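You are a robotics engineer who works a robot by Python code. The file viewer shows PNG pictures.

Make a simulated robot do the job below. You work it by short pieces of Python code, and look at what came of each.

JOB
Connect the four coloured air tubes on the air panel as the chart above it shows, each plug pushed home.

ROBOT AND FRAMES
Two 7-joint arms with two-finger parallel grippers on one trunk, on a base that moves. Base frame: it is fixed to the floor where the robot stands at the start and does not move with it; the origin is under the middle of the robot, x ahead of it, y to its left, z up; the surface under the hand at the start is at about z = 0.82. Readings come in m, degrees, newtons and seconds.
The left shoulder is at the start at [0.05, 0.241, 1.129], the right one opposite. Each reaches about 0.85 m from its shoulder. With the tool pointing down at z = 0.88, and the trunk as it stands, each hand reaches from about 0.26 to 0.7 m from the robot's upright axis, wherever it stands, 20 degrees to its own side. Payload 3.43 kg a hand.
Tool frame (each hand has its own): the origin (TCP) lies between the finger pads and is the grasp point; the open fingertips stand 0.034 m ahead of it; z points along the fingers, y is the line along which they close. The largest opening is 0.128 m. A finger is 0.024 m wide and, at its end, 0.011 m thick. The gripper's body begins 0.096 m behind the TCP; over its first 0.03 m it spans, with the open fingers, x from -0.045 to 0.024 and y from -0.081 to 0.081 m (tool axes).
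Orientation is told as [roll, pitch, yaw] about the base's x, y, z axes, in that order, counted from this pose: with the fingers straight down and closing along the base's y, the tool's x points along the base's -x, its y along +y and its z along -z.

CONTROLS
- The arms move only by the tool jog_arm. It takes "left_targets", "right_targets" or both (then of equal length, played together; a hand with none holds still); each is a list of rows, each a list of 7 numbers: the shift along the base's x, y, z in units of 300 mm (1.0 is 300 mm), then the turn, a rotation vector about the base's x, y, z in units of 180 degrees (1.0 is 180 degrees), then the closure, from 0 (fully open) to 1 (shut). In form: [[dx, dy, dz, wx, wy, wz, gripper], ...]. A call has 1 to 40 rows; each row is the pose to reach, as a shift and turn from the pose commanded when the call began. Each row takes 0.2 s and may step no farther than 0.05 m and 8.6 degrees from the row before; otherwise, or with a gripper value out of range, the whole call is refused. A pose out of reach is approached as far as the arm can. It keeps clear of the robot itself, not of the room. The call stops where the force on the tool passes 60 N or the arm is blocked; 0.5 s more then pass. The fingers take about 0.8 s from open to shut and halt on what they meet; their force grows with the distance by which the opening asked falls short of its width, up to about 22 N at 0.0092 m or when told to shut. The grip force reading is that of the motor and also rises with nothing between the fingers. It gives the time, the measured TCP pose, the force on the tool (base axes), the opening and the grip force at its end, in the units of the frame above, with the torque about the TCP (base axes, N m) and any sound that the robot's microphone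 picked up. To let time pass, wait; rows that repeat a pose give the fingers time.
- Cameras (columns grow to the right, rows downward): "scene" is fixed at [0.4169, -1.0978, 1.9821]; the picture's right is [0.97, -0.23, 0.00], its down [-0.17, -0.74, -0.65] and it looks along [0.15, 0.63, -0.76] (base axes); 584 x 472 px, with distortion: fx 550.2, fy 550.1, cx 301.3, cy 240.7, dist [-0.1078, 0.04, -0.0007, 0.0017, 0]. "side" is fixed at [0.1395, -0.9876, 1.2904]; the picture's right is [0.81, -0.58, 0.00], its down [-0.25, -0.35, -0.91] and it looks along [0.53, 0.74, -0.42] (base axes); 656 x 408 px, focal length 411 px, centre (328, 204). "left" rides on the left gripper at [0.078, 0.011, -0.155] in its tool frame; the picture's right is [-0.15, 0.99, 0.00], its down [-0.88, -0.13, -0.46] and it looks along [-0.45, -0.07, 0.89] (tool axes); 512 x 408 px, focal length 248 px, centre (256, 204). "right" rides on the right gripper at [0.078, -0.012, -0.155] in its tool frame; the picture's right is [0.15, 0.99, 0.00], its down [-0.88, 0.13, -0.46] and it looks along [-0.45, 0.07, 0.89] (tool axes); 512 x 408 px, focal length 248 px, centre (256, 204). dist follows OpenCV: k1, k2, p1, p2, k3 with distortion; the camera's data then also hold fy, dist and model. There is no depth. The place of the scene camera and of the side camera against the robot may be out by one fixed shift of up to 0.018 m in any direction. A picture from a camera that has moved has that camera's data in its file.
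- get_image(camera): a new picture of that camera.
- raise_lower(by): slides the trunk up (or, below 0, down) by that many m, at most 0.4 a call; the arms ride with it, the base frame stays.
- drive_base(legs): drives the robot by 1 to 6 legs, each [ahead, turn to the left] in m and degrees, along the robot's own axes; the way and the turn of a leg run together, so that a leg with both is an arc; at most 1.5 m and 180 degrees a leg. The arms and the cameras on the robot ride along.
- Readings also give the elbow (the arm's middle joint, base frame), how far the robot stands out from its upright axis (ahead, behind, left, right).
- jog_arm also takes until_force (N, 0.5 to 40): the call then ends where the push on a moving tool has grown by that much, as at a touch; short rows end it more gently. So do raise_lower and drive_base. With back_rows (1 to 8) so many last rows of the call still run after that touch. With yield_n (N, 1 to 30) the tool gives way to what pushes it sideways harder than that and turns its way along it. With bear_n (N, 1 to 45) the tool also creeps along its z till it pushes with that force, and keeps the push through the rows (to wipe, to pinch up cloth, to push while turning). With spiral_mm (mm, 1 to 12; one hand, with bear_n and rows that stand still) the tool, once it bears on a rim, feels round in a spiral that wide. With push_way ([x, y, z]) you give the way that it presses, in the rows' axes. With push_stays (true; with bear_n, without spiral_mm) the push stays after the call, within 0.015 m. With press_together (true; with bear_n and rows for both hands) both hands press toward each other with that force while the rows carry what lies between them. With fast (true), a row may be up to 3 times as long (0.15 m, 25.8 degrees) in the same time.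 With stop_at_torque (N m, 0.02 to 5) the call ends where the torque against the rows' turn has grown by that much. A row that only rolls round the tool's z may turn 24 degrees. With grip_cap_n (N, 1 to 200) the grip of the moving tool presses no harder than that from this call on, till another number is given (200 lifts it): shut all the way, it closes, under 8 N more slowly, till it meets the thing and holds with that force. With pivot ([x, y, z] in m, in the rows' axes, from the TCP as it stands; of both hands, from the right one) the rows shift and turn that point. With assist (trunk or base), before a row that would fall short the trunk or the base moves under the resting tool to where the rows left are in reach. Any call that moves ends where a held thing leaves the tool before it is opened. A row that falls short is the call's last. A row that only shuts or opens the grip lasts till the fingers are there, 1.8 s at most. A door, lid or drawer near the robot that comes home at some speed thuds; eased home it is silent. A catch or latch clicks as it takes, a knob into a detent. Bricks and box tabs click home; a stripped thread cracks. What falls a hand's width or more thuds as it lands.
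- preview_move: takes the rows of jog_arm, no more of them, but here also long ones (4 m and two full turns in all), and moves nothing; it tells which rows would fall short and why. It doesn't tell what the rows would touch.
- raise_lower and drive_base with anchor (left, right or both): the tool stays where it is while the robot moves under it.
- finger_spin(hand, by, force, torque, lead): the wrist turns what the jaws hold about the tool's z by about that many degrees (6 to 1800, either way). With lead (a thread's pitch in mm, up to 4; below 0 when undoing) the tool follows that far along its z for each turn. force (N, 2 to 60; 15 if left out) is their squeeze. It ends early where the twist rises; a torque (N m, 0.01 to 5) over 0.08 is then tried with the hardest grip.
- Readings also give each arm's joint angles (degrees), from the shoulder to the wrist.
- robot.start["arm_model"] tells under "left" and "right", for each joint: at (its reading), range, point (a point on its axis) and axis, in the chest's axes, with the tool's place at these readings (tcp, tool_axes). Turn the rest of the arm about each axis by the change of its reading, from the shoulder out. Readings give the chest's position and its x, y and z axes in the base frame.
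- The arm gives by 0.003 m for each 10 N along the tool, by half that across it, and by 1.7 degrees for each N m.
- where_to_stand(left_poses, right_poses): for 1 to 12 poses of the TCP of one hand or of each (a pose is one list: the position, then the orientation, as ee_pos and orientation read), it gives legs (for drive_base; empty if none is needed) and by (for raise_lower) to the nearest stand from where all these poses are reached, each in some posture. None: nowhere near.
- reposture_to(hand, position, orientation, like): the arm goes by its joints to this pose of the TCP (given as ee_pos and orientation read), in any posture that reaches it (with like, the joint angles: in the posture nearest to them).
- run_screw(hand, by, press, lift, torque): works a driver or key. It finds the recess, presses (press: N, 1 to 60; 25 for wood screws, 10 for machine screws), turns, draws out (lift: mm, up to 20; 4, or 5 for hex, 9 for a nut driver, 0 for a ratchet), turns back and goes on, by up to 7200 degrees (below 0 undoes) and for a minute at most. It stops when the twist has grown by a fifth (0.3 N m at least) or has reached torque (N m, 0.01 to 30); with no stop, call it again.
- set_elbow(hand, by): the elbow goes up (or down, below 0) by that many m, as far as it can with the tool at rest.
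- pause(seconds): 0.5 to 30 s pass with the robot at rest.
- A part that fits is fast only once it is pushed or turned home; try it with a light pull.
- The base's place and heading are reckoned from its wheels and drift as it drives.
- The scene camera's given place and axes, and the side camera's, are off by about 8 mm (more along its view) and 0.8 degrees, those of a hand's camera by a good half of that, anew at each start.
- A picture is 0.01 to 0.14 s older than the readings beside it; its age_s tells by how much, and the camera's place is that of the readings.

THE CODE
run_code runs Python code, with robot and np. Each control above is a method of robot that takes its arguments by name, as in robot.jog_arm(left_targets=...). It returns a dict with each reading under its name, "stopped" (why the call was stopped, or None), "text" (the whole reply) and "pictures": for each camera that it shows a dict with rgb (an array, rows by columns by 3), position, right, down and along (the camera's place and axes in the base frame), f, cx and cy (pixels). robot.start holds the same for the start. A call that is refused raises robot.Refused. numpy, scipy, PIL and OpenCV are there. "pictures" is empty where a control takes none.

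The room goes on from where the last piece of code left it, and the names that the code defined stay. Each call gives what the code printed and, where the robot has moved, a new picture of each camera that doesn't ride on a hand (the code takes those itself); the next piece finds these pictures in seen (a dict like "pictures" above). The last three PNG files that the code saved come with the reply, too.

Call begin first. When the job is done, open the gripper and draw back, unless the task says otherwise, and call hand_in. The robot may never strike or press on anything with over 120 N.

Request:
begin()

```text
The code runs in /workdir/runs/start0.
t: 0.0
left_ee_pos: [0.4351, 0.0643, 1.1837]
left_orientation: [0.1, -0.1, -0.1]
left_ft_force: [0.1, -0.5, -0.4]
left_wrist_torque: [-0.01, 0.01, -0.01]
left_gripper_width: 0.128
left_grip_force: 0.1
left_joint angles: [126.6, 15.8, -89.2, 72.9, 121.9, -109.5, 63.0]
left_elbow: [0.295, 0.3052, 1.3096]
right_ee_pos: [0.3839, -0.3324, 1.2011]
right_orientation: [0.0, 0.0, 0.0]
right_ft_force: [-0.6, 0.4, -0.4]
right_wrist_torque: [0.02, -0.02, -0.03]
right_gripper_width: 0.1279
right_grip_force: 0.0
right_joint angles: [-11.9, 137.7, 34.6, 89.0, -42.5, 102.5, -155.3]
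right_elbow: [0.1176, -0.4419, 1.3563]
trunk travel left (down, up): [-0.3, 0.101]
robot x, y, heading: [0.001, 0.0008, 0.2]
stands out: [0.481, 0.28, 0.368, 0.515]
chest position: [-0.0006, 0.0001, 1.1287]
chest axes: [[1.0, 0.0, 0.0], [0.0, 1.0, 0.0], [0.0, 0.0, 1.0]]
at 0 s; pictures: scene, side
```

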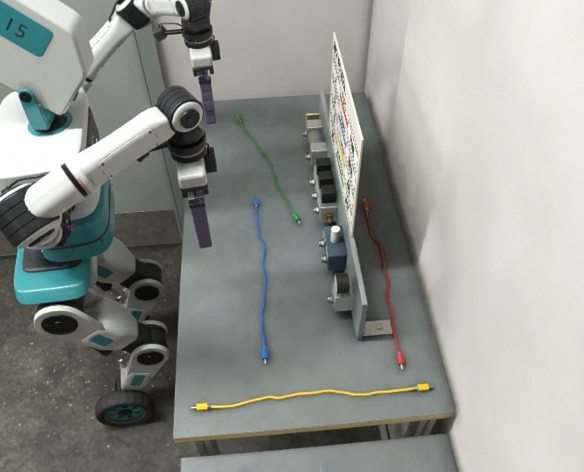

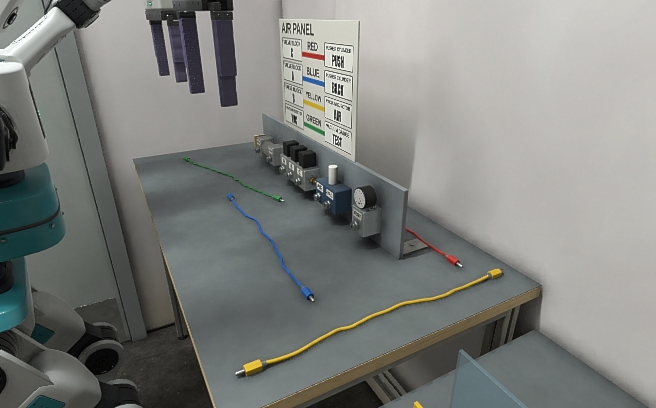

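```python
from PIL import Image
import json
print(robot.start.keys())
for k,v in robot.start.items():
    if k not in('pictures','text'): print(k,v)
def save(p,name,s=1):
    im=Image.fromarray(p['rgb'])
    if s!=1: im=im.resize((int(im.width*s),int(im.height*s)),Image.LANCZOS)
    im.save(name)
for c in ['left','right']:
    r=robot.get_image(camera=c)
    print(r.keys())
    p=r['pictures'][c]
    print({k:v for k,v in p.items() if k!='rgb'})
    save(p,c+'.png',2)
```

```text
dict_keys(['stopped', 'text', 't', 'left_ee_pos', 'left_orientation', 'left_ft_force', 'left_wrist_torque', 'left_gripper_width', 'left_grip_force', 'left_joint angles', 'left_elbow', 'right_ee_pos', 'right_orientation', 'right_ft_force', 'right_wrist_torque', 'right_gripper_width', 'right_grip_force', 'right_joint angles', 'right_elbow', 'trunk travel left (down, up)', 'robot x, y, heading', 'stands out', 'chest position', 'chest axes', 'pictures', 'arm_model'])
stopped None
t 0.0
left_ee_pos [0.4351, 0.0643, 1.1837]
left_orientation [0.1, -0.1, -0.1]
left_ft_force [0.1, -0.5, -0.4]
left_wrist_torque [-0.01, 0.01, -0.01]
left_gripper_width 0.128
left_grip_force 0.1
left_joint angles [126.6, 15.8, -89.2, 72.9, 121.9, -109.5, 63.0]
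left_elbow [0.295, 0.3052, 1.3096]
right_ee_pos [0.3839, -0.3324, 1.2011]
right_orientation [0.0, 0.0, 0.0]
right_ft_force [-0.6, 0.4, -0.4]
right_wrist_torque [0.02, -0.02, -0.03]
right_gripper_width 0.1279
right_grip_force 0.0
right_joint angles [-11.9, 137.7, 34.6, 89.0, -42.5, 102.5, -155.3]
right_elbow [0.1176, -0.4419, 1.3563]
trunk travel left (down, up) [-0.3, 0.101]
robot x, y, heading [0.001, 0.0008, 0.2]
stands out [0.481, 0.28, 0.368, 0.515]
chest position [-0.0006, 0.0001, 1.1287]
chest axes [[1.0, 0.0, 0.0], [0.0, 1.0, 0.0], [0.0, 0.0, 1.0]]
arm_model {'left': {'at': [126.6, 15.78, -89.24, 72.93, 121.87, -109.49, 63.01], 'range': [[-66.0, 170.0], [-23.0, 147.0], [-147.0, 147.0], [2.0, 144.0], [-164.0, 164.0], [-115.0, 115.0], [-172.0, 172.0]], 'point': [[0.05, 0.1767, 0.0], [0.05, 0.2411, 0.0], [0.1219, 0.2664, 0.0534], [0.2937, 0.3062, 0.1813], [0.3483, 0.2364, 0.2233], [0.4356, 0.0651, 0.2913], [0.4356, 0.0651, 0.2363]], 'axis': [[0.0, -1.0, 0.0], [-0.5962, 0.0, 0.8029], [-0.7726, -0.272, -0.5737], [0.599, -0.0128, -0.8006], [-0.4279, 0.84, -0.3336], [-0.891, -0.4539, 0.0001], [0.0, 0.0001, 1.0]], 'slides': [False, False, False, False, False, False, False], 'tcp': [0.4356, 0.0651, 0.0553], 'tool_axes': [[-1.0, -0.0001, 0.0], [-0.0001, 1.0, -0.0001], [0.0, -0.0001, -1.0]]}, 'right': {'at': [-11.92, 137.69, 34.62, 88.96, -42.46, 102.53, -155.31], 'range': [[-66.0, 170.0], [-23.0, 147.0], [-147.0, 147.0], [2.0, 144.0], [-164.0, 164.0], [-115.0, 115.0], [-172.0, 172.0]], 'point': [[0.05, -0.1768, 0.0], [0.05, -0.2412, 0.0], [0.0642, -0.3038, 0.0673], [0.115, -0.4414, 0.2284], [0.2029, -0.4159, 0.2636], [0.3838, -0.3327, 0.3079], [0.3838, -0.3327, 0.2529]], 'axis': [[0.0, -1.0, 0.0], [-0.9784, 0.0, 0.2066], [0.1528, -0.6732, 0.7235], [-0.4413, 0.6086, 0.6594],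 [0.8869, 0.4078, 0.2172], [-0.4179, 0.9085, 0.0006], [0.0, 0.0007, -1.0]], 'slides': [False, False, False, False, False, False, False], 'tcp': [0.3838, -0.3326, 0.0719], 'tool_axes': [[-1.0, -0.0001, 0.0], [-0.0001, 1.0, 0.0007], [0.0, 0.0007, -1.0]]}}
dict_keys(['stopped', 'text', 'taken', 'pictures'])
{'position': array([0.3573, 0.0772, 1.3389]), 'right': array([ 1.458e-01,  9.893e-01, -5.000e-04]), 'down': array([ 0.8809, -0.1296,  0.4553]), 'along': array([ 0.4504, -0.0668, -0.8903]), 'f': 248.0, 'cx': 256.0, 'cy': 204.0, 'age_s': 0.033}
dict_keys(['stopped', 'text', 'taken', 'pictures'])
{'position': array([ 0.3087, -0.344 ,  1.3561]), 'right': array([-0.1464,  0.9892,  0.001 ]), 'down': array([0.88  , 0.1298, 0.4568]), 'along': array([ 0.4518,  0.0678, -0.8896]), 'f': 248.0, 'cx': 256.0, 'cy': 204.0, 'age_s': 0.015}
at 0 s; pictures: left.png, right.png
```

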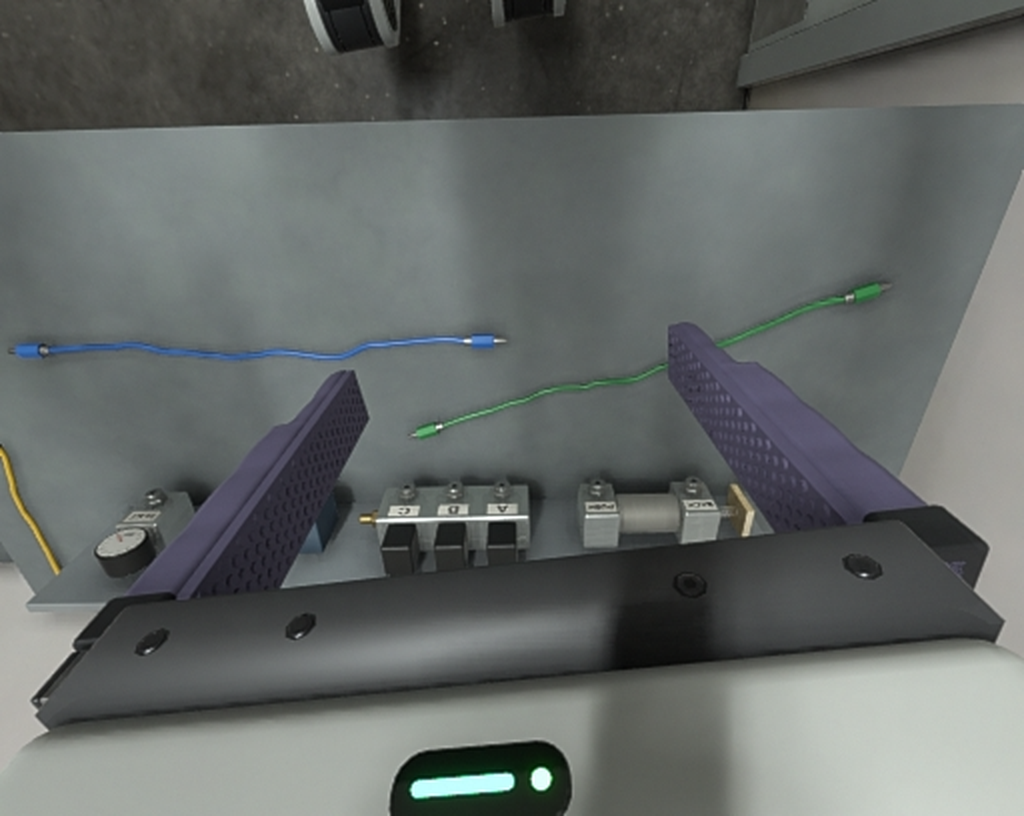

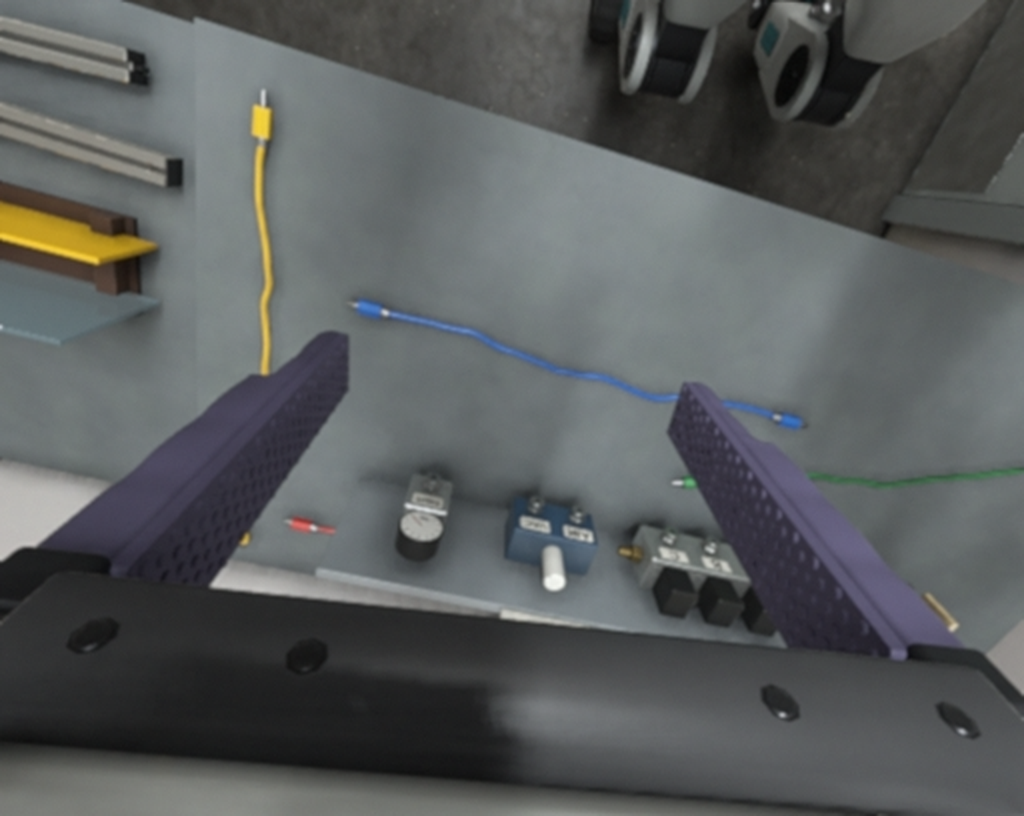

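```python
import cv2
from scipy.spatial.transform import Rotation as Rot
def crop(p,box,name,s=4):
    im=Image.fromarray(p['rgb'] if isinstance(p,dict) else p).crop(box)
    im=im.resize((int(im.width*s),int(im.height*s)),Image.BICUBIC); im.save(name)
S0=robot.start['pictures']
print({k:{a:b for a,b in v.items() if a!='rgb'} for k,v in S0.items()})
crop(S0['side'],(260,10,380,170),'a.png',6)
crop(S0['side'],(230,110,480,290),'b.png',4)
crop(S0['scene'],(170,80,470,440),'c.png',3)
```

```text
{'scene': {'position': array([ 0.4169, -1.0978,  1.9821]), 'right': array([ 0.9734, -0.2291,  0.    ]), 'down': array([-0.1749, -0.7434, -0.6456]), 'along': array([ 0.1479,  0.6284, -0.7637]), 'f': 550.2, 'cx': 301.3, 'cy': 240.7, 'fy': 550.1, 'dist': array([-0.1078,  0.04  , -0.0007,  0.0017,  0.    ]), 'model': 'radial', 'age_s': 0.102}, 'right': {'position': array([ 0.3087, -0.344 ,  1.3561]), 'right': array([-0.1464,  0.9892,  0.001 ]), 'down': array([0.88  , 0.1298, 0.4568]), 'along': array([ 0.4518,  0.0678, -0.8896]), 'f': 248.0, 'cx': 256.0, 'cy': 204.0, 'age_s': 0.015}, 'left': {'position': array([0.3573, 0.0772, 1.3389]), 'right': array([ 1.458e-01,  9.893e-01, -5.000e-04]), 'down': array([ 0.8809, -0.1296,  0.4553]), 'along': array([ 0.4504, -0.0668, -0.8903]), 'f': 248.0, 'cx': 256.0, 'cy': 204.0, 'age_s': 0.033}, 'side': {'position': array([ 0.1395, -0.9876,  1.2904]), 'right': array([ 0.8139, -0.581 ,  0.    ]), 'down': array([-0.2464, -0.3451, -0.9056]), 'along': array([ 0.5262,  0.7371, -0.4241]), 'f': 410.7, 'cx': 328.0, 'cy': 204.0, 'age_s': 0.094}}
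at 0 s; pictures: a.png, b.png, c.png
```

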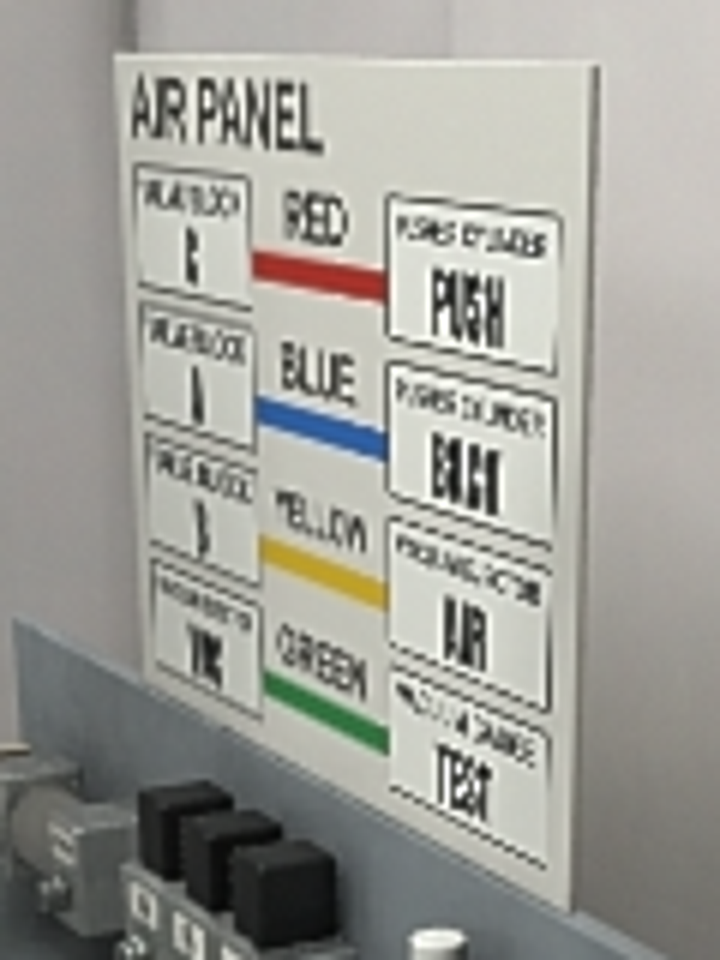

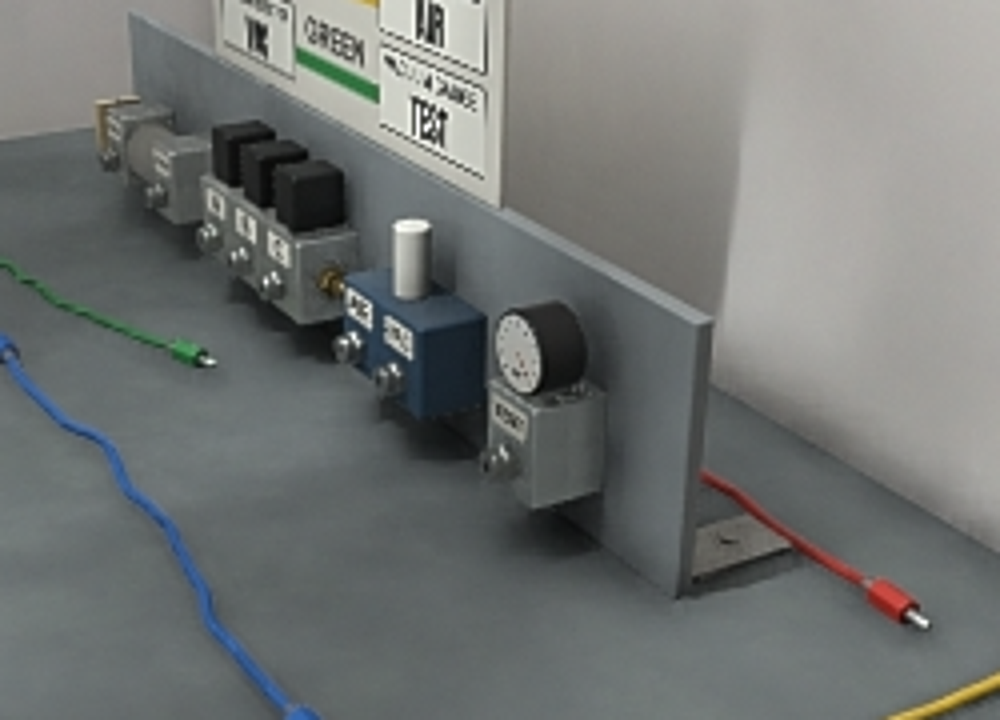

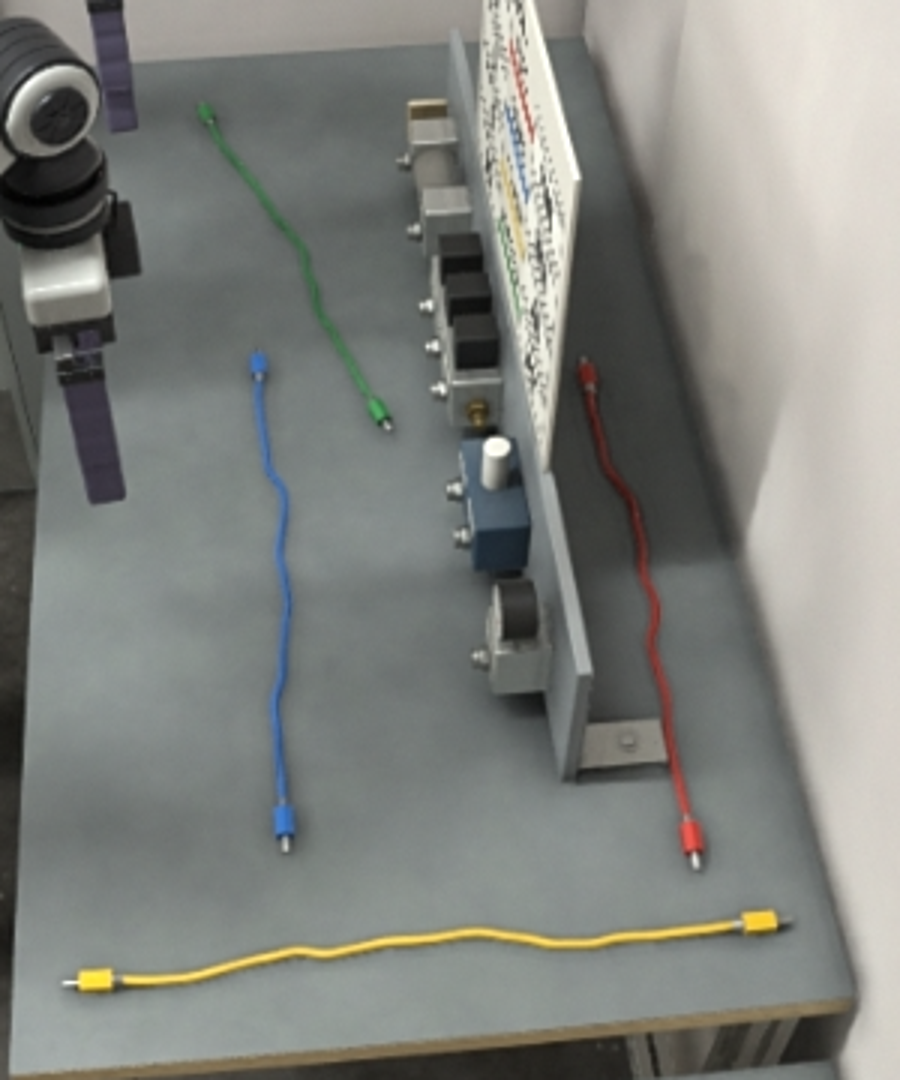

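```python
def ray(p,u,v):
    if 'dist' in p:
        K=np.array([[p['f'],0,p['cx']],[0,p.get('fy',p['f']),p['cy']],[0,0,1.]])
        x,y=cv2.undistortPoints(np.array([[[u,v]]],float),K,np.array(p['dist']))[0,0]
    else:
        x=(u-p['cx'])/p['f']; y=(v-p['cy'])/p['f']
    d=np.array(p['along'])+x*np.array(p['right'])+y*np.array(p['down'])
    return np.array(p['position'],float),d/np.linalg.norm(d)
def onplane(p,u,v,val,ax=2):
    o,d=ray(p,u,v); t=(val-o[ax])/d[ax]; return o+t*d
def proj(p,X):
    X=np.array(X,float)-p['position']
    c=np.array([X@p['right'],X@p['down'],X@p['along']])
    if 'dist' in p:
        K=np.array([[p['f'],0,p['cx']],[0,p.get('fy',p['f']),p['cy']],[0,0,1.]])
        return cv2.projectPoints(c[None],np.zeros(3),np.zeros(3),K,np.array(p['dist']))[0][0,0]
    return np.array([p['cx']+p['f']*c[0]/c[2],p['cy']+p['f']*c[1]/c[2]])
def tri(obs):
    A=np.zeros((3,3));b=np.zeros(3)
    for p,u,v in obs:
        o,d=ray(p,u,v);M=np.eye(3)-np.outer(d,d);A+=M;b+=M@o
    X=np.linalg.solve(A,b)
    return X,[np.round(proj(p,X)-[u,v],1) for p,u,v in obs]
np.set_printoptions(precision=4,suppress=True,linewidth=160)
sc,sd,L0,R0=S0['scene'],S0['side'],S0['left'],S0['right']
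pts={'blueR':[(sc,265,356),(sd,307,293),(L0,14,175.5),(R0,184,154.5)],
'blueL':[(sc,256.5,202),(sd,231,197),(L0,241.5,171),(R0,395,210.5)],
'greenR':[(sc,296,217),(sd,277.5,198),(L0,213,215.5)],
'greenL':[(sc,239,118),(sd,187,160),(L0,434,146)],
'yelN':[(sc,202,406.5),(sd,253,367.5),(R0,131,61)],
'yelF':[(sc,423,387),(sd,495,273)],
'redR':[(sc,400.5,359),(sd,453,260),(R0,150,262)],
'TEST':[(sc,329,299.5),(sd,353,226),(L0,77,248),(R0,216,240)],
'VAC':[(sc,323.5,258.5),(sd,326,205),(R0,268,251)],
'AIR':[(sc,321,243),(sd,316,197),(R0,289,257)],
'C':[(sc,316,209.5),(sd,297.5,182),(L0,203.5,245)],
'B':[(sc,314,195),(sd,289,175),(L0,227.5,244.5)],
'A':[(sc,312,182),(sd,281.5,169.5),(L0,251,244)],
'PUSH':[(sc,308,157),(sd,268.5,159),(L0,298.5,243.5)],
'BACK':[(sc,304,133.5),(sd,256.5,150),(L0,346.5,243)],
'chartTR':[(sc,362.5,139),(sd,359.5,21)],
'chartTL':[(sc,334,33),(sd,279,19)],
'panelTR':[(sc,366,304),(sd,407,190)],
'panelBR':[(sc,360,340),(sd,400,259)],
'tblFR':[(sc,455,414),(sd,542,284)],
}
for k,o in pts.items():
    X,e=tri(o);print(k,X,e)
for u,v in [(366,205),(174,438),(455,414),(395,250),(368,92),(378,325),(392,333)]:
    print((u,v),onplane(sc,u,v,0.82))
```

```text
blueR [ 0.4717 -0.473   0.8288] [array([-2. ,  0.1]), array([ 5.3, -2.2]), array([0.9, 1. ]), array([ 1.4, -3.5])]
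blueL [0.5379 0.0251 0.8264] [array([-2.9,  1.1]), array([ 2.9, -2.8]), array([3.1, 2.1]), array([-2.1, -3.3])]
greenR [ 0.6356 -0.063   0.8261] [array([-3.2,  2.2]), array([ 2.4, -1.5]), array([2., 1.])]
greenL [0.5485 0.4433 0.8109] [array([-3. ,  2.9]), array([ 2. , -0.7]), array([4. , 2.3])]
yelN [ 0.3126 -0.5706  0.8297] [array([-1.4,  2. ]), array([ 4.9, -4. ]), array([ 2.1, -2.3])]
yelF [ 0.8129 -0.6253  0.8146] [array([-0.8, -1.1]), array([1.4, 0.8])]
redR [ 0.7791 -0.555   0.8312] [array([-1.3, -0. ]), array([ 5.1, -3.4]), array([ 2.3, -3.3])]
TEST [ 0.6488 -0.3837  0.8753] [array([-2. ,  0.4]), array([ 4.4, -2.6]), array([0.7, 1.5]), array([ 1.6, -4. ])]
VAC [ 0.6697 -0.2553  0.8703] [array([-1.6,  0.6]), array([ 4.5, -2.2]), array([ 2.2, -2.8])]
AIR [ 0.6774 -0.2023  0.8707] [array([-1.3,  0.1]), array([ 4.7, -2.3]), array([ 2. , -3.6])]
C [ 0.6861 -0.0894  0.871 ] [array([-3.5,  2.5]), array([ 2.5, -1.6]), array([2.3, 1.3])]
B [ 0.6932 -0.0338  0.8718] [array([-3.8,  2.4]), array([ 2.7, -1.3]), array([2.3, 1.6])]
A [0.7004 0.0203 0.8706] [array([-3.9,  2.4]), array([ 2.9, -1.2]), array([2.4, 1.6])]
PUSH [0.7158 0.1299 0.8694] [array([-3.5,  2.4]), array([ 2.8, -1. ]), array([2.6, 1.5])]
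BACK [0.7305 0.2417 0.8682] [array([-3.2,  2.7]), array([ 2.9, -1.2]), array([3.1, 1.1])]
chartTR [ 0.7334 -0.275   1.2712] [array([-2. , -1.3]), array([2.2, 1. ])]
chartTL [0.7898 0.155  1.268 ] [array([-2.9, -1.5]), array([2.7, 1.2])]
panelTR [ 0.7087 -0.4686  0.9665] [array([-1.4, -1.4]), array([2.1, 1. ])]
panelBR [ 0.7106 -0.4644  0.8011] [array([-1.3, -1.4]), array([1.9, 1. ])]
tblFR [ 0.8608 -0.7     0.81  ] [array([-1.3, -2.3]), array([2.9, 1.6])]
(366, 205) [ 0.8579 -0.0517  0.82  ]
(174, 438) [ 0.2468 -0.621   0.82  ]
(455, 414) [ 0.8578 -0.7091  0.82  ]
(395, 250) [ 0.8836 -0.2327  0.82  ]
(368, 92) [1.0386 0.4901 0.82  ]
(378, 325) [ 0.7632 -0.4489  0.82  ]
(392, 333) [ 0.7893 -0.4786  0.82  ]
at 0 s; pictures: none, as the robot has not moved
```

```python
RD=np.diag([-1.,1,-1])
ST=dict(robot.start)
def upd(r):
    for k,v in r.items():
        if k not in('pictures',): ST[k]=v
    return r
def Rof(o): return Rot.from_euler('xyz',o,degrees=True).as_matrix()@RD
def pose(h): return np.array(ST[h+'_ee_pos'],float),Rof(ST[h+'_orientation'])
GR={'left':0.0,'right':0.0}
def brief(h=None,r=None):
    for hh in ([h] if h else ['left','right']):
        print(hh,'t',ST['t'],'pos',ST[hh+'_ee_pos'],'ori',ST[hh+'_orientation'],'F',ST[hh+'_ft_force'],'T',ST[hh+'_wrist_torque'],'w',ST[hh+'_gripper_width'],'gf',ST[hh+'_grip_force'],'elb',ST[hh+'_elbow'],'q',ST[hh+'_joint angles'])
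    if ST.get('stopped'): print('  STOPPED:',ST['stopped'])
    extra=[l for l in ST['text'].split('\n') if not any(l.startswith(k) for k in ('t:','left_','right_','trunk travel','robot x','stands out','chest '))]
    if extra: print('  ',extra)
def mkrows(h,wps,step=0.03,astep=6.,g=None):
    # wps: list of (pos, ori or None); straight pieces from the present pose
    p0,R0=pose(h); rows=[]; pp,Rp=p0,R0
    g=GR[h] if g is None else g
    for pos,ori in wps:
        pos=pp if pos is None else np.array(pos,float); R=Rp if ori is None else (Rof(ori) if np.ndim(ori)==1 else ori)
        rv=Rot.from_matrix(R@Rp.T).as_rotvec()
        n=max(1,int(np.ceil(max(np.linalg.norm(pos-pp)/step,np.degrees(np.linalg.norm(rv))/astep))))
        for i in range(1,n+1):
            s=i/n; P=pp+(pos-pp)*s; Rr=Rot.from_rotvec(rv*s).as_matrix()@Rp
            rows.append(list((P-p0)/0.3)+list(Rot.from_matrix(Rr@R0.T).as_rotvec()/np.pi)+[g])
        pp,Rp=pos,R
    return [[float(x) for x in r] for r in rows]
def prev(h,wps):
    rows=mkrows(h,wps,step=0.1,astep=20)
    r=robot.preview_move(**{h+'_targets':rows}); print(r['text']); return r
def go(h,wps,step=0.03,astep=6.,quiet=False,**kw):
    rows=mkrows(h,wps,step,astep)
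    assert len(rows)<=40,len(rows)
    r=upd(robot.jog_arm(**{h+'_targets':rows},**kw))
    if not quiet: brief(h)
    return r
def grip(h,width,n=2,**kw):
    GR[h]=float(np.clip(1-width/0.128,0,1))
    r=upd(robot.jog_arm(**{h+'_targets':[[0,0,0,0,0,0,GR[h]]]*n},**kw)); brief(h); return r
PICS=[]
def shot(c,name=None,s=2,rot=False):
    p=robot.get_image(camera=c)['pictures'][c]
    if c in('left','right'):
        p['tcp'],p['R']=pose(c)
    p['cam']=c; p['base']=list(ST['robot x, y, heading']); PICS.append(p); p['id']=len(PICS)-1
    if name:
        im=Image.fromarray(p['rgb']); im=im.resize((int(im.width*s),int(im.height*s)),Image.BICUBIC)
        if rot: im=im.rotate(180)
        im.save(name)
    return p
prev('left',[((0.55,-0.02,1.11),(0,-60,0))])
for nm,l,rr in [('red',None,[[0.779,-0.555,0.856,0,0,90]]),('ports',[[0.71,0.24,0.9,0,0,-7.5],[0.67,-0.09,0.9,0,0,-7.5]],[[0.63,-0.38,0.9,0,0,-7.5],[0.67,-0.09,0.9,0,0,-7.5]])]:
    kw={}
    if l: kw['left_poses']=l
    if rr: kw['right_poses']=rr
    print(nm,robot.where_to_stand(**kw)['text'])
```

```text
every row is in reach
red legs: [[0.0, -76.0], [0.3092, 0.0], [0.0, 136.0]]
by: -0.1
ports legs: [[0.0, -26.6], [0.1677, 0.0], [0.0, 26.6]]
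by: 0.0
at 0 s; pictures: scene, side
```

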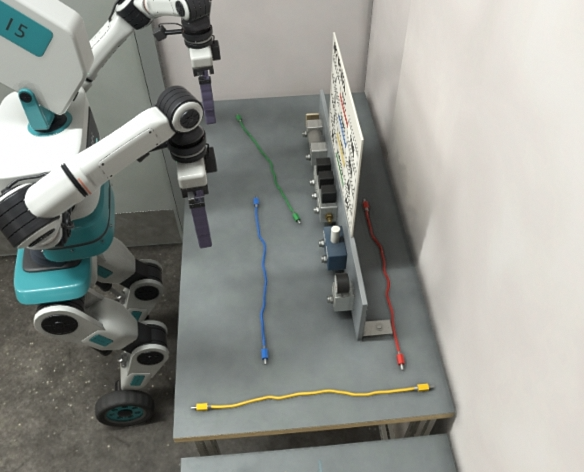

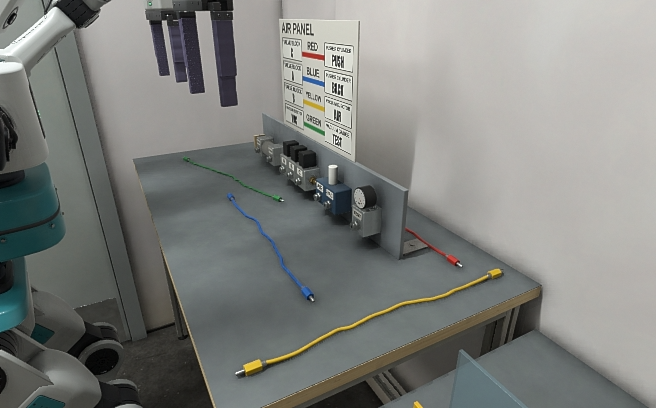

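```python
L0['tcp'],L0['R']=pose('left'); R0['tcp'],R0['R']=pose('right')
go('left',[((0.55,-0.02,1.13),(0,-62,-7))])
p=shot('left','a.png',2.5,rot=True)
```

```text
left t 2.7 pos [0.5493, -0.0182, 1.1291] ori [-0.7, -61.9, -6.6] F [0.0, 0.3, -0.3] T [0.0, 0.03, 0.01] w 0.128 gf 0.0 elb [0.2957, 0.2932, 1.3075] q [127.3, 13.7, -106.5, 107.8, 58.6, -71.5, 98.2]
   ["left joints allow a turn about the tool's z of: [290.0, -140.0]"]
at 3 s; pictures: scene, side, a.png
```

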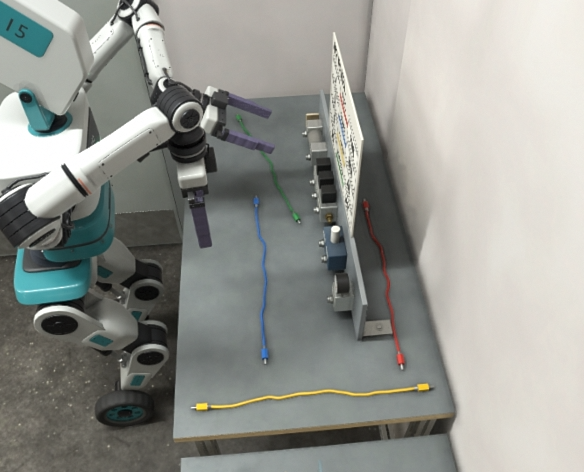

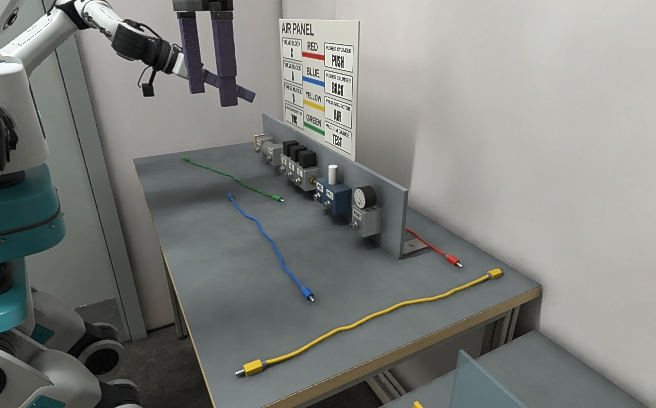

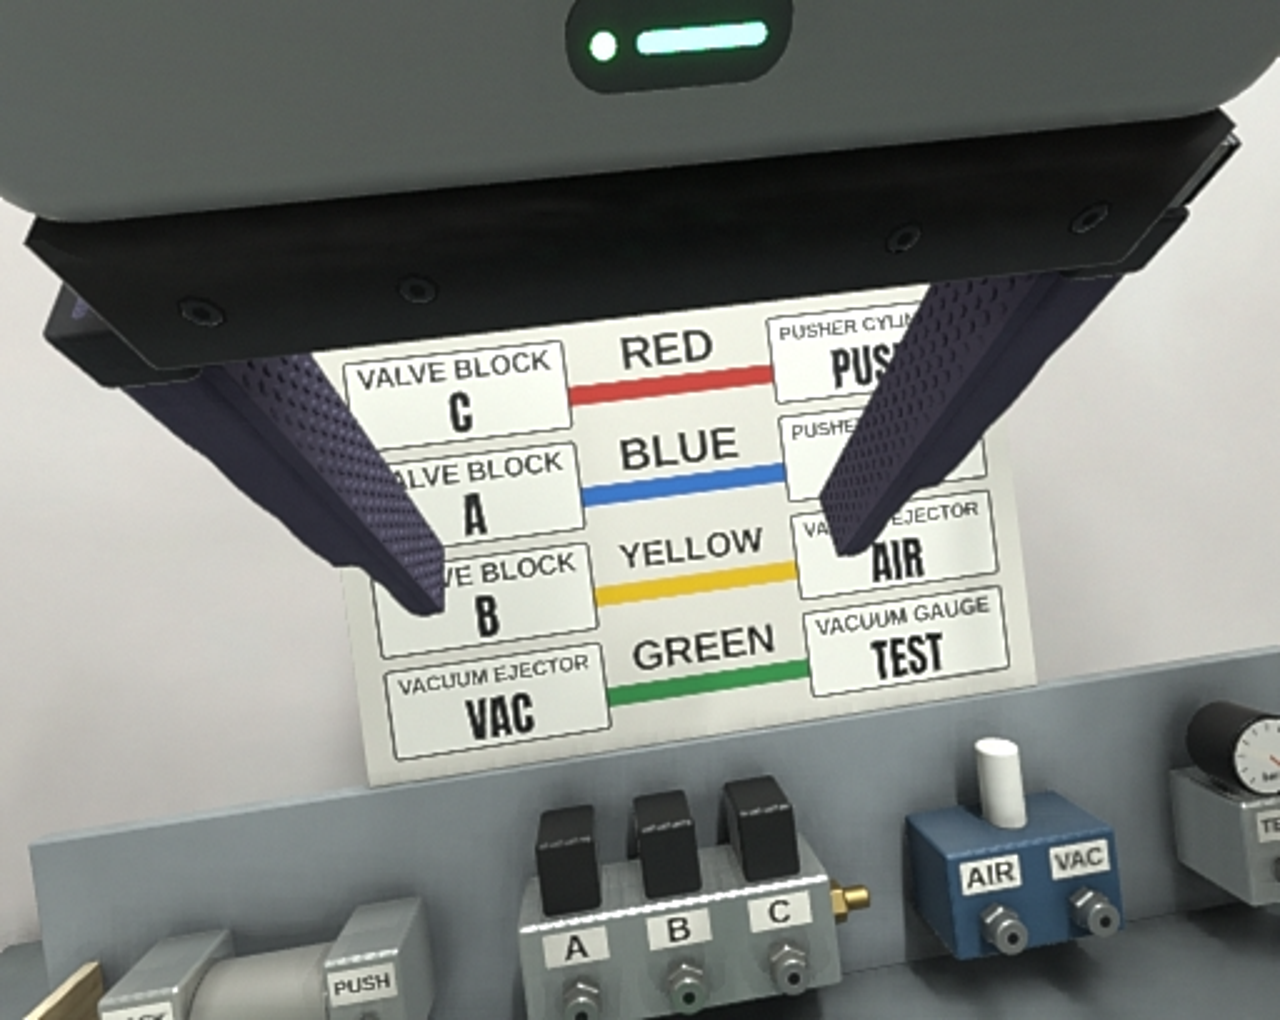

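```python
go('left',[((0.62,0.0,0.97),(0,-45,-7.5))])
p=shot('left','a.png',2.5,rot=True); print(p['id'])
go('left',[((0.64,0.16,0.97),(0,-45,-7.5))])
p=shot('left','b.png',2.5,rot=True); print(p['id'])
```

```text
left t 4.4 pos [0.6209, -0.0019, 0.9686] ori [0.6, -44.9, -8.0] F [-1.0, 0.4, 0.9] T [0.02, 0.01, 0.02] w 0.128 gf 0.0 elb [0.3422, 0.284, 1.227] q [109.8, 11.0, -114.1, 89.0, 63.0, -58.3, 84.2]
   ["left joints allow a turn about the tool's z of: [270.0, -150.0]"]
1
left t 6.1 pos [0.6391, 0.1605, 0.9723] ori [0.1, -44.9, -7.5] F [0.0, -0.9, -0.6] T [-0.03, -0.01, 0.01] w 0.128 gf 0.1 elb [0.2945, 0.4088, 1.2224] q [113.2, 35.9, -119.5, 98.6, 62.6, -48.4, 70.8]
   ["left joints allow a turn about the tool's z of: [260.0, -110.0]"]
2
at 6 s; pictures: scene, side, a.png, b.png
```

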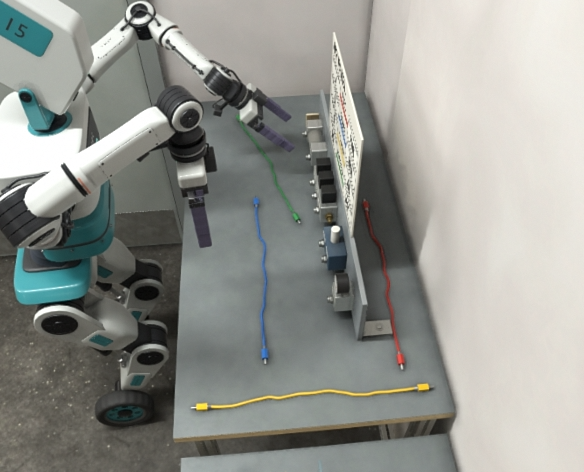

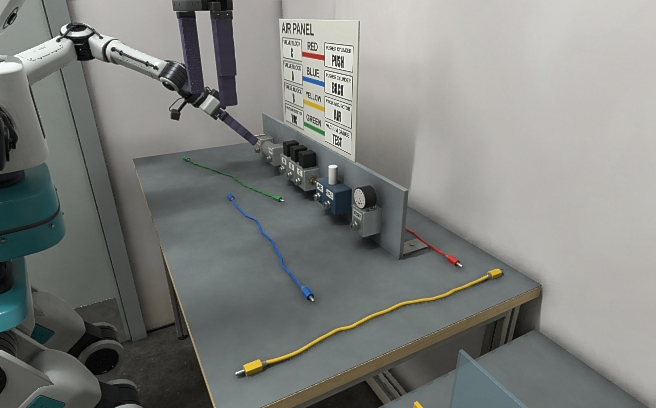

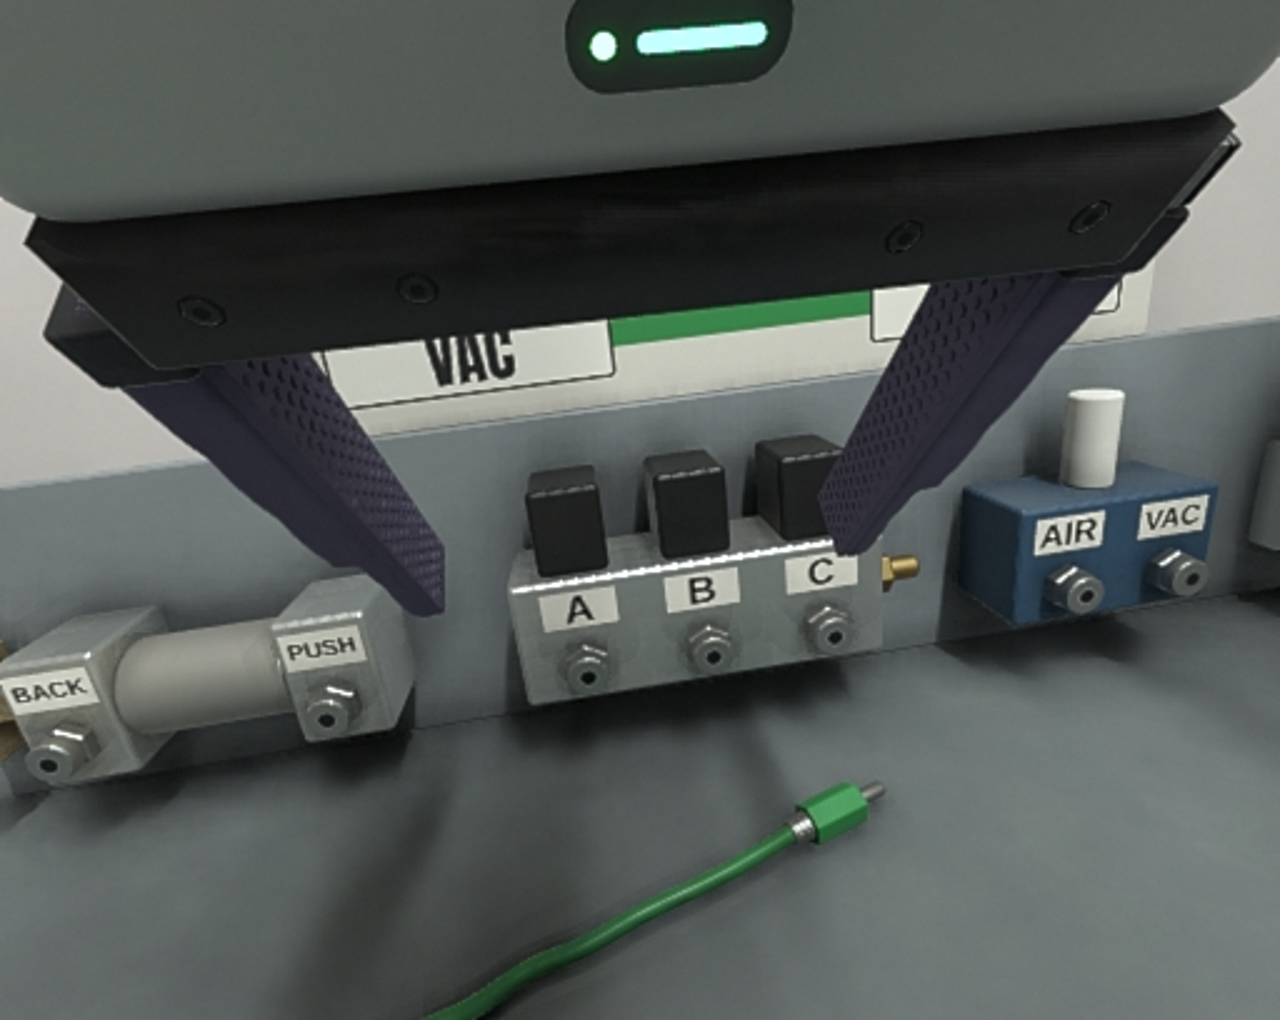

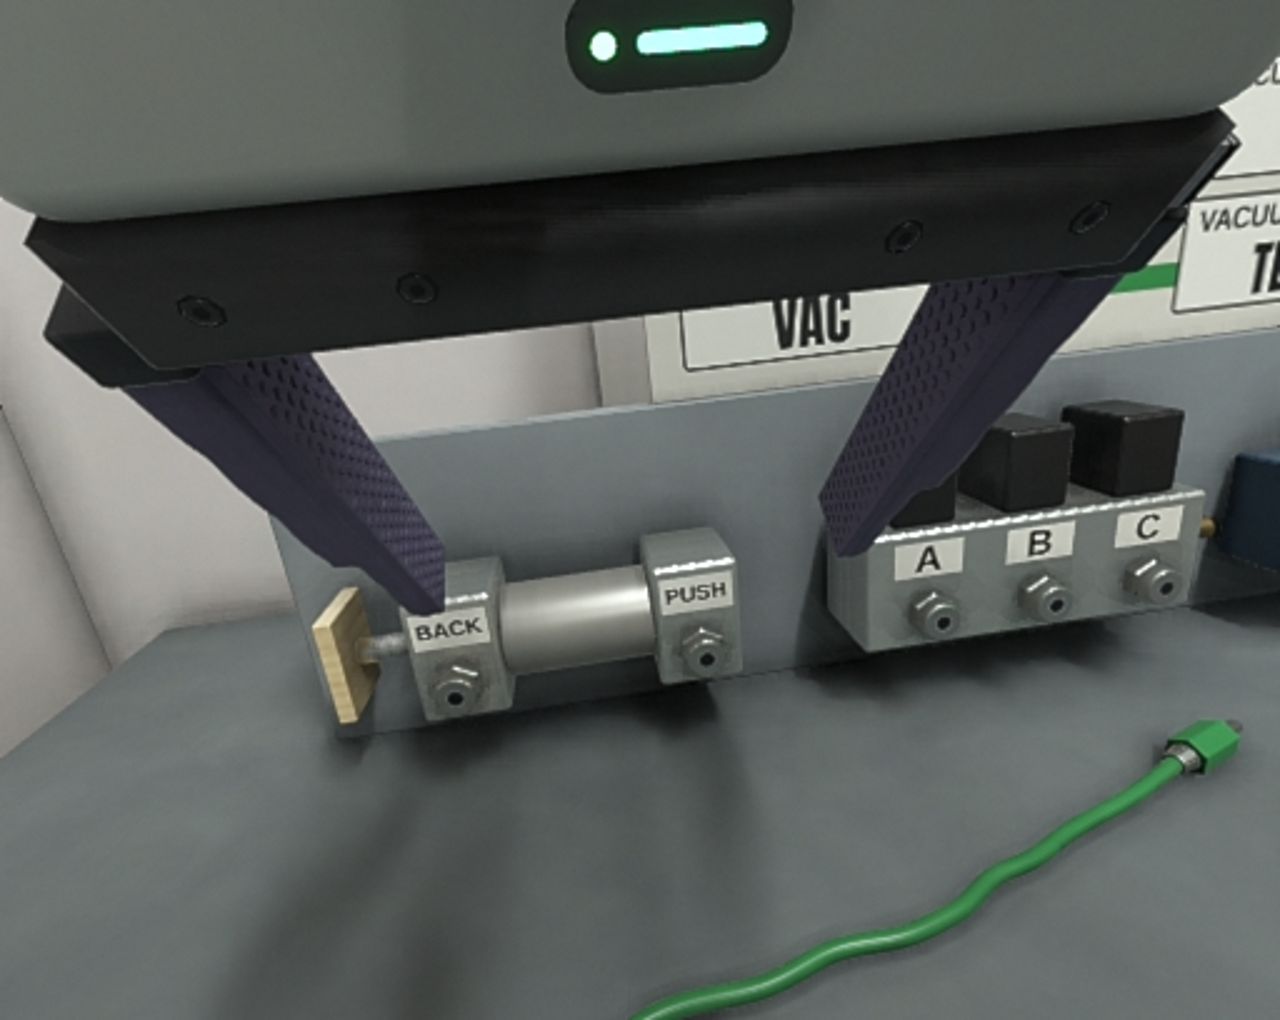

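```python
def camtool(p):
    R=p['R']; C=np.array([p['right'],p['down'],p['along']]).T
    return R.T@(np.array(p['position'])-p['tcp']), R.T@C
for p in [L0]+PICS: 
    a,b=camtool(p); print(a,b.T.ravel())
views=[((0.62,0.12,0.95),(0,-10,-7.5)),((0.62,0.06,0.96),(0,-25,-45)),((0.60,-0.03,0.96),(0,-25,25)),((0.60,-0.05,0.96),(-20,-30,-7.5)),((0.58,-0.12,0.97),(10,-40,-30))]
for v in views: prev('left',[v])
```

```text
[ 0.0776  0.013  -0.1553] [-0.1441  0.9896  0.0025 -0.8819 -0.1273 -0.454  -0.449  -0.0676  0.891 ]
[ 0.0775  0.0103 -0.1546] [-0.147   0.9891 -0.0024 -0.8805 -0.132  -0.4554 -0.4508 -0.0648  0.8903]
[ 0.0783  0.0125 -0.1554] [-0.1474  0.9891 -0.0036 -0.8807 -0.1328 -0.4548 -0.4502 -0.0639  0.8906]
[ 0.0783  0.0126 -0.1545] [-0.1479  0.989   0.0023 -0.8808 -0.1307 -0.4551 -0.4498 -0.0694  0.8904]
every row is in reach
every row is in reach
every row is in reach
every row is in reach
every row is in reach
at 6 s; pictures: scene, side
```

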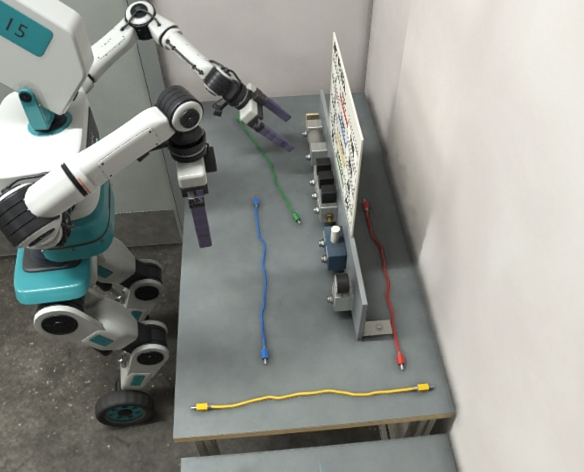

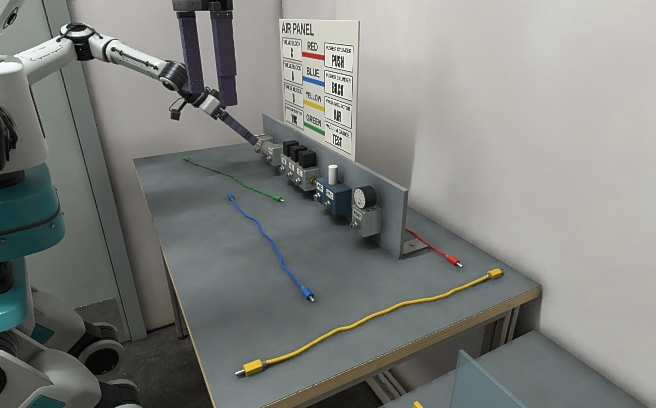

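```python
CMD={'left':pose('left'),'right':pose('right')}
def mkrows(h,wps,step=0.03,astep=6.,g=None):
    p0,R0_=CMD[h]; rows=[]; pp,Rp=p0,R0_
    g=GR[h] if g is None else g
    for pos,ori in wps:
        pos=pp if pos is None else np.array(pos,float); R=Rp if ori is None else (Rof(ori) if np.ndim(ori)==1 else ori)
        rv=Rot.from_matrix(R@Rp.T).as_rotvec()
        n=max(1,int(np.ceil(max(np.linalg.norm(pos-pp)/step,np.degrees(np.linalg.norm(rv))/astep)-1e-6)))
        for i in range(1,n+1):
            s=i/n; P=pp+(pos-pp)*s; Rr=Rot.from_rotvec(rv*s).as_matrix()@Rp
            rows.append(list((P-p0)/0.3)+list(Rot.from_matrix(Rr@R0_.T).as_rotvec()/np.pi)+[g])
        pp,Rp=pos,R
    mkrows.end=(pp,Rp)
    return [[float(x) for x in r] for r in rows]
def dev(h):
    p,R=pose(h); return (p-CMD[h][0])*1000, np.degrees(Rot.from_matrix(R@CMD[h][1].T).as_rotvec())
def go(h,wps,step=0.03,astep=6.,quiet=False,hold=0,**kw):
    rows=mkrows(h,wps,step,astep); end=mkrows.end
    rows+= [rows[-1]]*hold
    assert len(rows)<=40,len(rows)
    r=upd(robot.jog_arm(**{h+'_targets':rows},**kw))
    CMD[h]=end
    dp,da=dev(h)
    if not quiet or r['stopped']: brief(h); print('   dev',np.round(dp,1),np.round(da,1))
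    if r['stopped'] or np.linalg.norm(dp)>6 or np.linalg.norm(da)>2.5 or 'bear_n' in kw or 'yield_n' in kw:
        CMD[h]=pose(h); print('   CMD reset')
    return r
_shot=shot
def shot(c,name=None,s=2,rot=False):
    p=_shot(c,name,s,rot)
    if c in CMD: p['cmd']=(CMD[c][0].copy(),CMD[c][1].copy())
    return p
ims=[]
for v in views:
    go('left',[v],hold=1)
    p=shot('left'); ims.append(p)
def sheet(ps,name,rot=True,cols=3,s=1):
    a=[np.rot90(p['rgb'],2) if rot else p['rgb'] for p in ps]
    while len(a)%cols: a.append(np.zeros_like(a[0]))
    im=Image.fromarray(np.vstack([np.hstack(a[i:i+cols]) for i in range(0,len(a),cols)]))
    if s!=1: im=im.resize((int(im.width*s),int(im.height*s)),Image.BICUBIC)
    im.save(name)
sheet(ims,'a.png')
```

```text
left t 7.6 pos [0.6216, 0.119, 0.9485] ori [0.0, -10.0, -7.2] F [-0.3, -0.2, -0.3] T [0.0, 0.02, 0.01] w 0.128 gf 0.1 elb [0.3409, 0.3069, 1.2091] q [106.3, 15.9, -111.1, 61.2, 106.0, -75.4, 35.0]
   ["left joints allow a turn about the tool's z of: [200.0, -140.0]"]
   dev [ 1.6 -1.  -1.5] [-0.  -0.   0.3]
left t 9.7 pos [0.6222, 0.0602, 0.9607] ori [-0.1, -25.2, -44.8] F [0.4, 0.0, 1.1] T [0.0, 0.0, -0.02] w 0.128 gf 0.0 elb [0.3347, 0.3432, 1.1959] q [103.9, 22.4, -104.8, 72.9, 103.5, -59.8, 4.0]
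   ["left joints allow a turn about the tool's z of: [170.0, -190.0]"]
   dev [2.2 0.2 0.7] [-0.2 -0.1  0.2]
left t 12.7 pos [0.6006, -0.0286, 0.9602] ori [-0.2, -25.1, 25.2] F [0.1, -0.5, 0.4] T [0.01, -0.02, 0.01] w 0.128 gf 0.1 elb [0.3363, 0.17, 1.2207] q [109.7, -9.7, -115.7, 56.0, 97.2, -76.8, 88.5]
   ["left joints allow a turn about the tool's z of: [260.0, -80.0]"]
   dev [0.6 1.4 0.2] [-0.1 -0.2  0.1]
left t 14.7 pos [0.6012, -0.0504, 0.9618] ori [-20.3, -30.1, -7.0] F [0.1, -0.5, -0.2] T [0.0, 0.01, 0.03] w 0.128 gf 0.1 elb [0.3434, 0.2965, 1.2077] q [105.5, 13.9, -108.5, 80.0, 92.6, -45.3, 56.7]
   ["left joints allow a turn about the tool's z of: [220.0, -120.0]"]
   dev [ 1.2 -0.4  1.8] [-0.3 -0.1  0.3]
left t 16.3 pos [0.5808, -0.1191, 0.9715] ori [9.8, -40.1, -29.8] F [0.1, -0.3, -0.7] T [0.0, -0.02, -0.02] w 0.128 gf 0.0 elb [0.3312, 0.1873, 1.2432] q [113.8, -6.5, -116.1, 78.3, 77.1, -54.1, 68.9]
   ["left joints allow a turn about the tool's z of: [240.0, -140.0]"]
   dev [0.8 0.9 1.5] [-0.2 -0.   0.1]
at 16 s; pictures: scene, side, a.png
```

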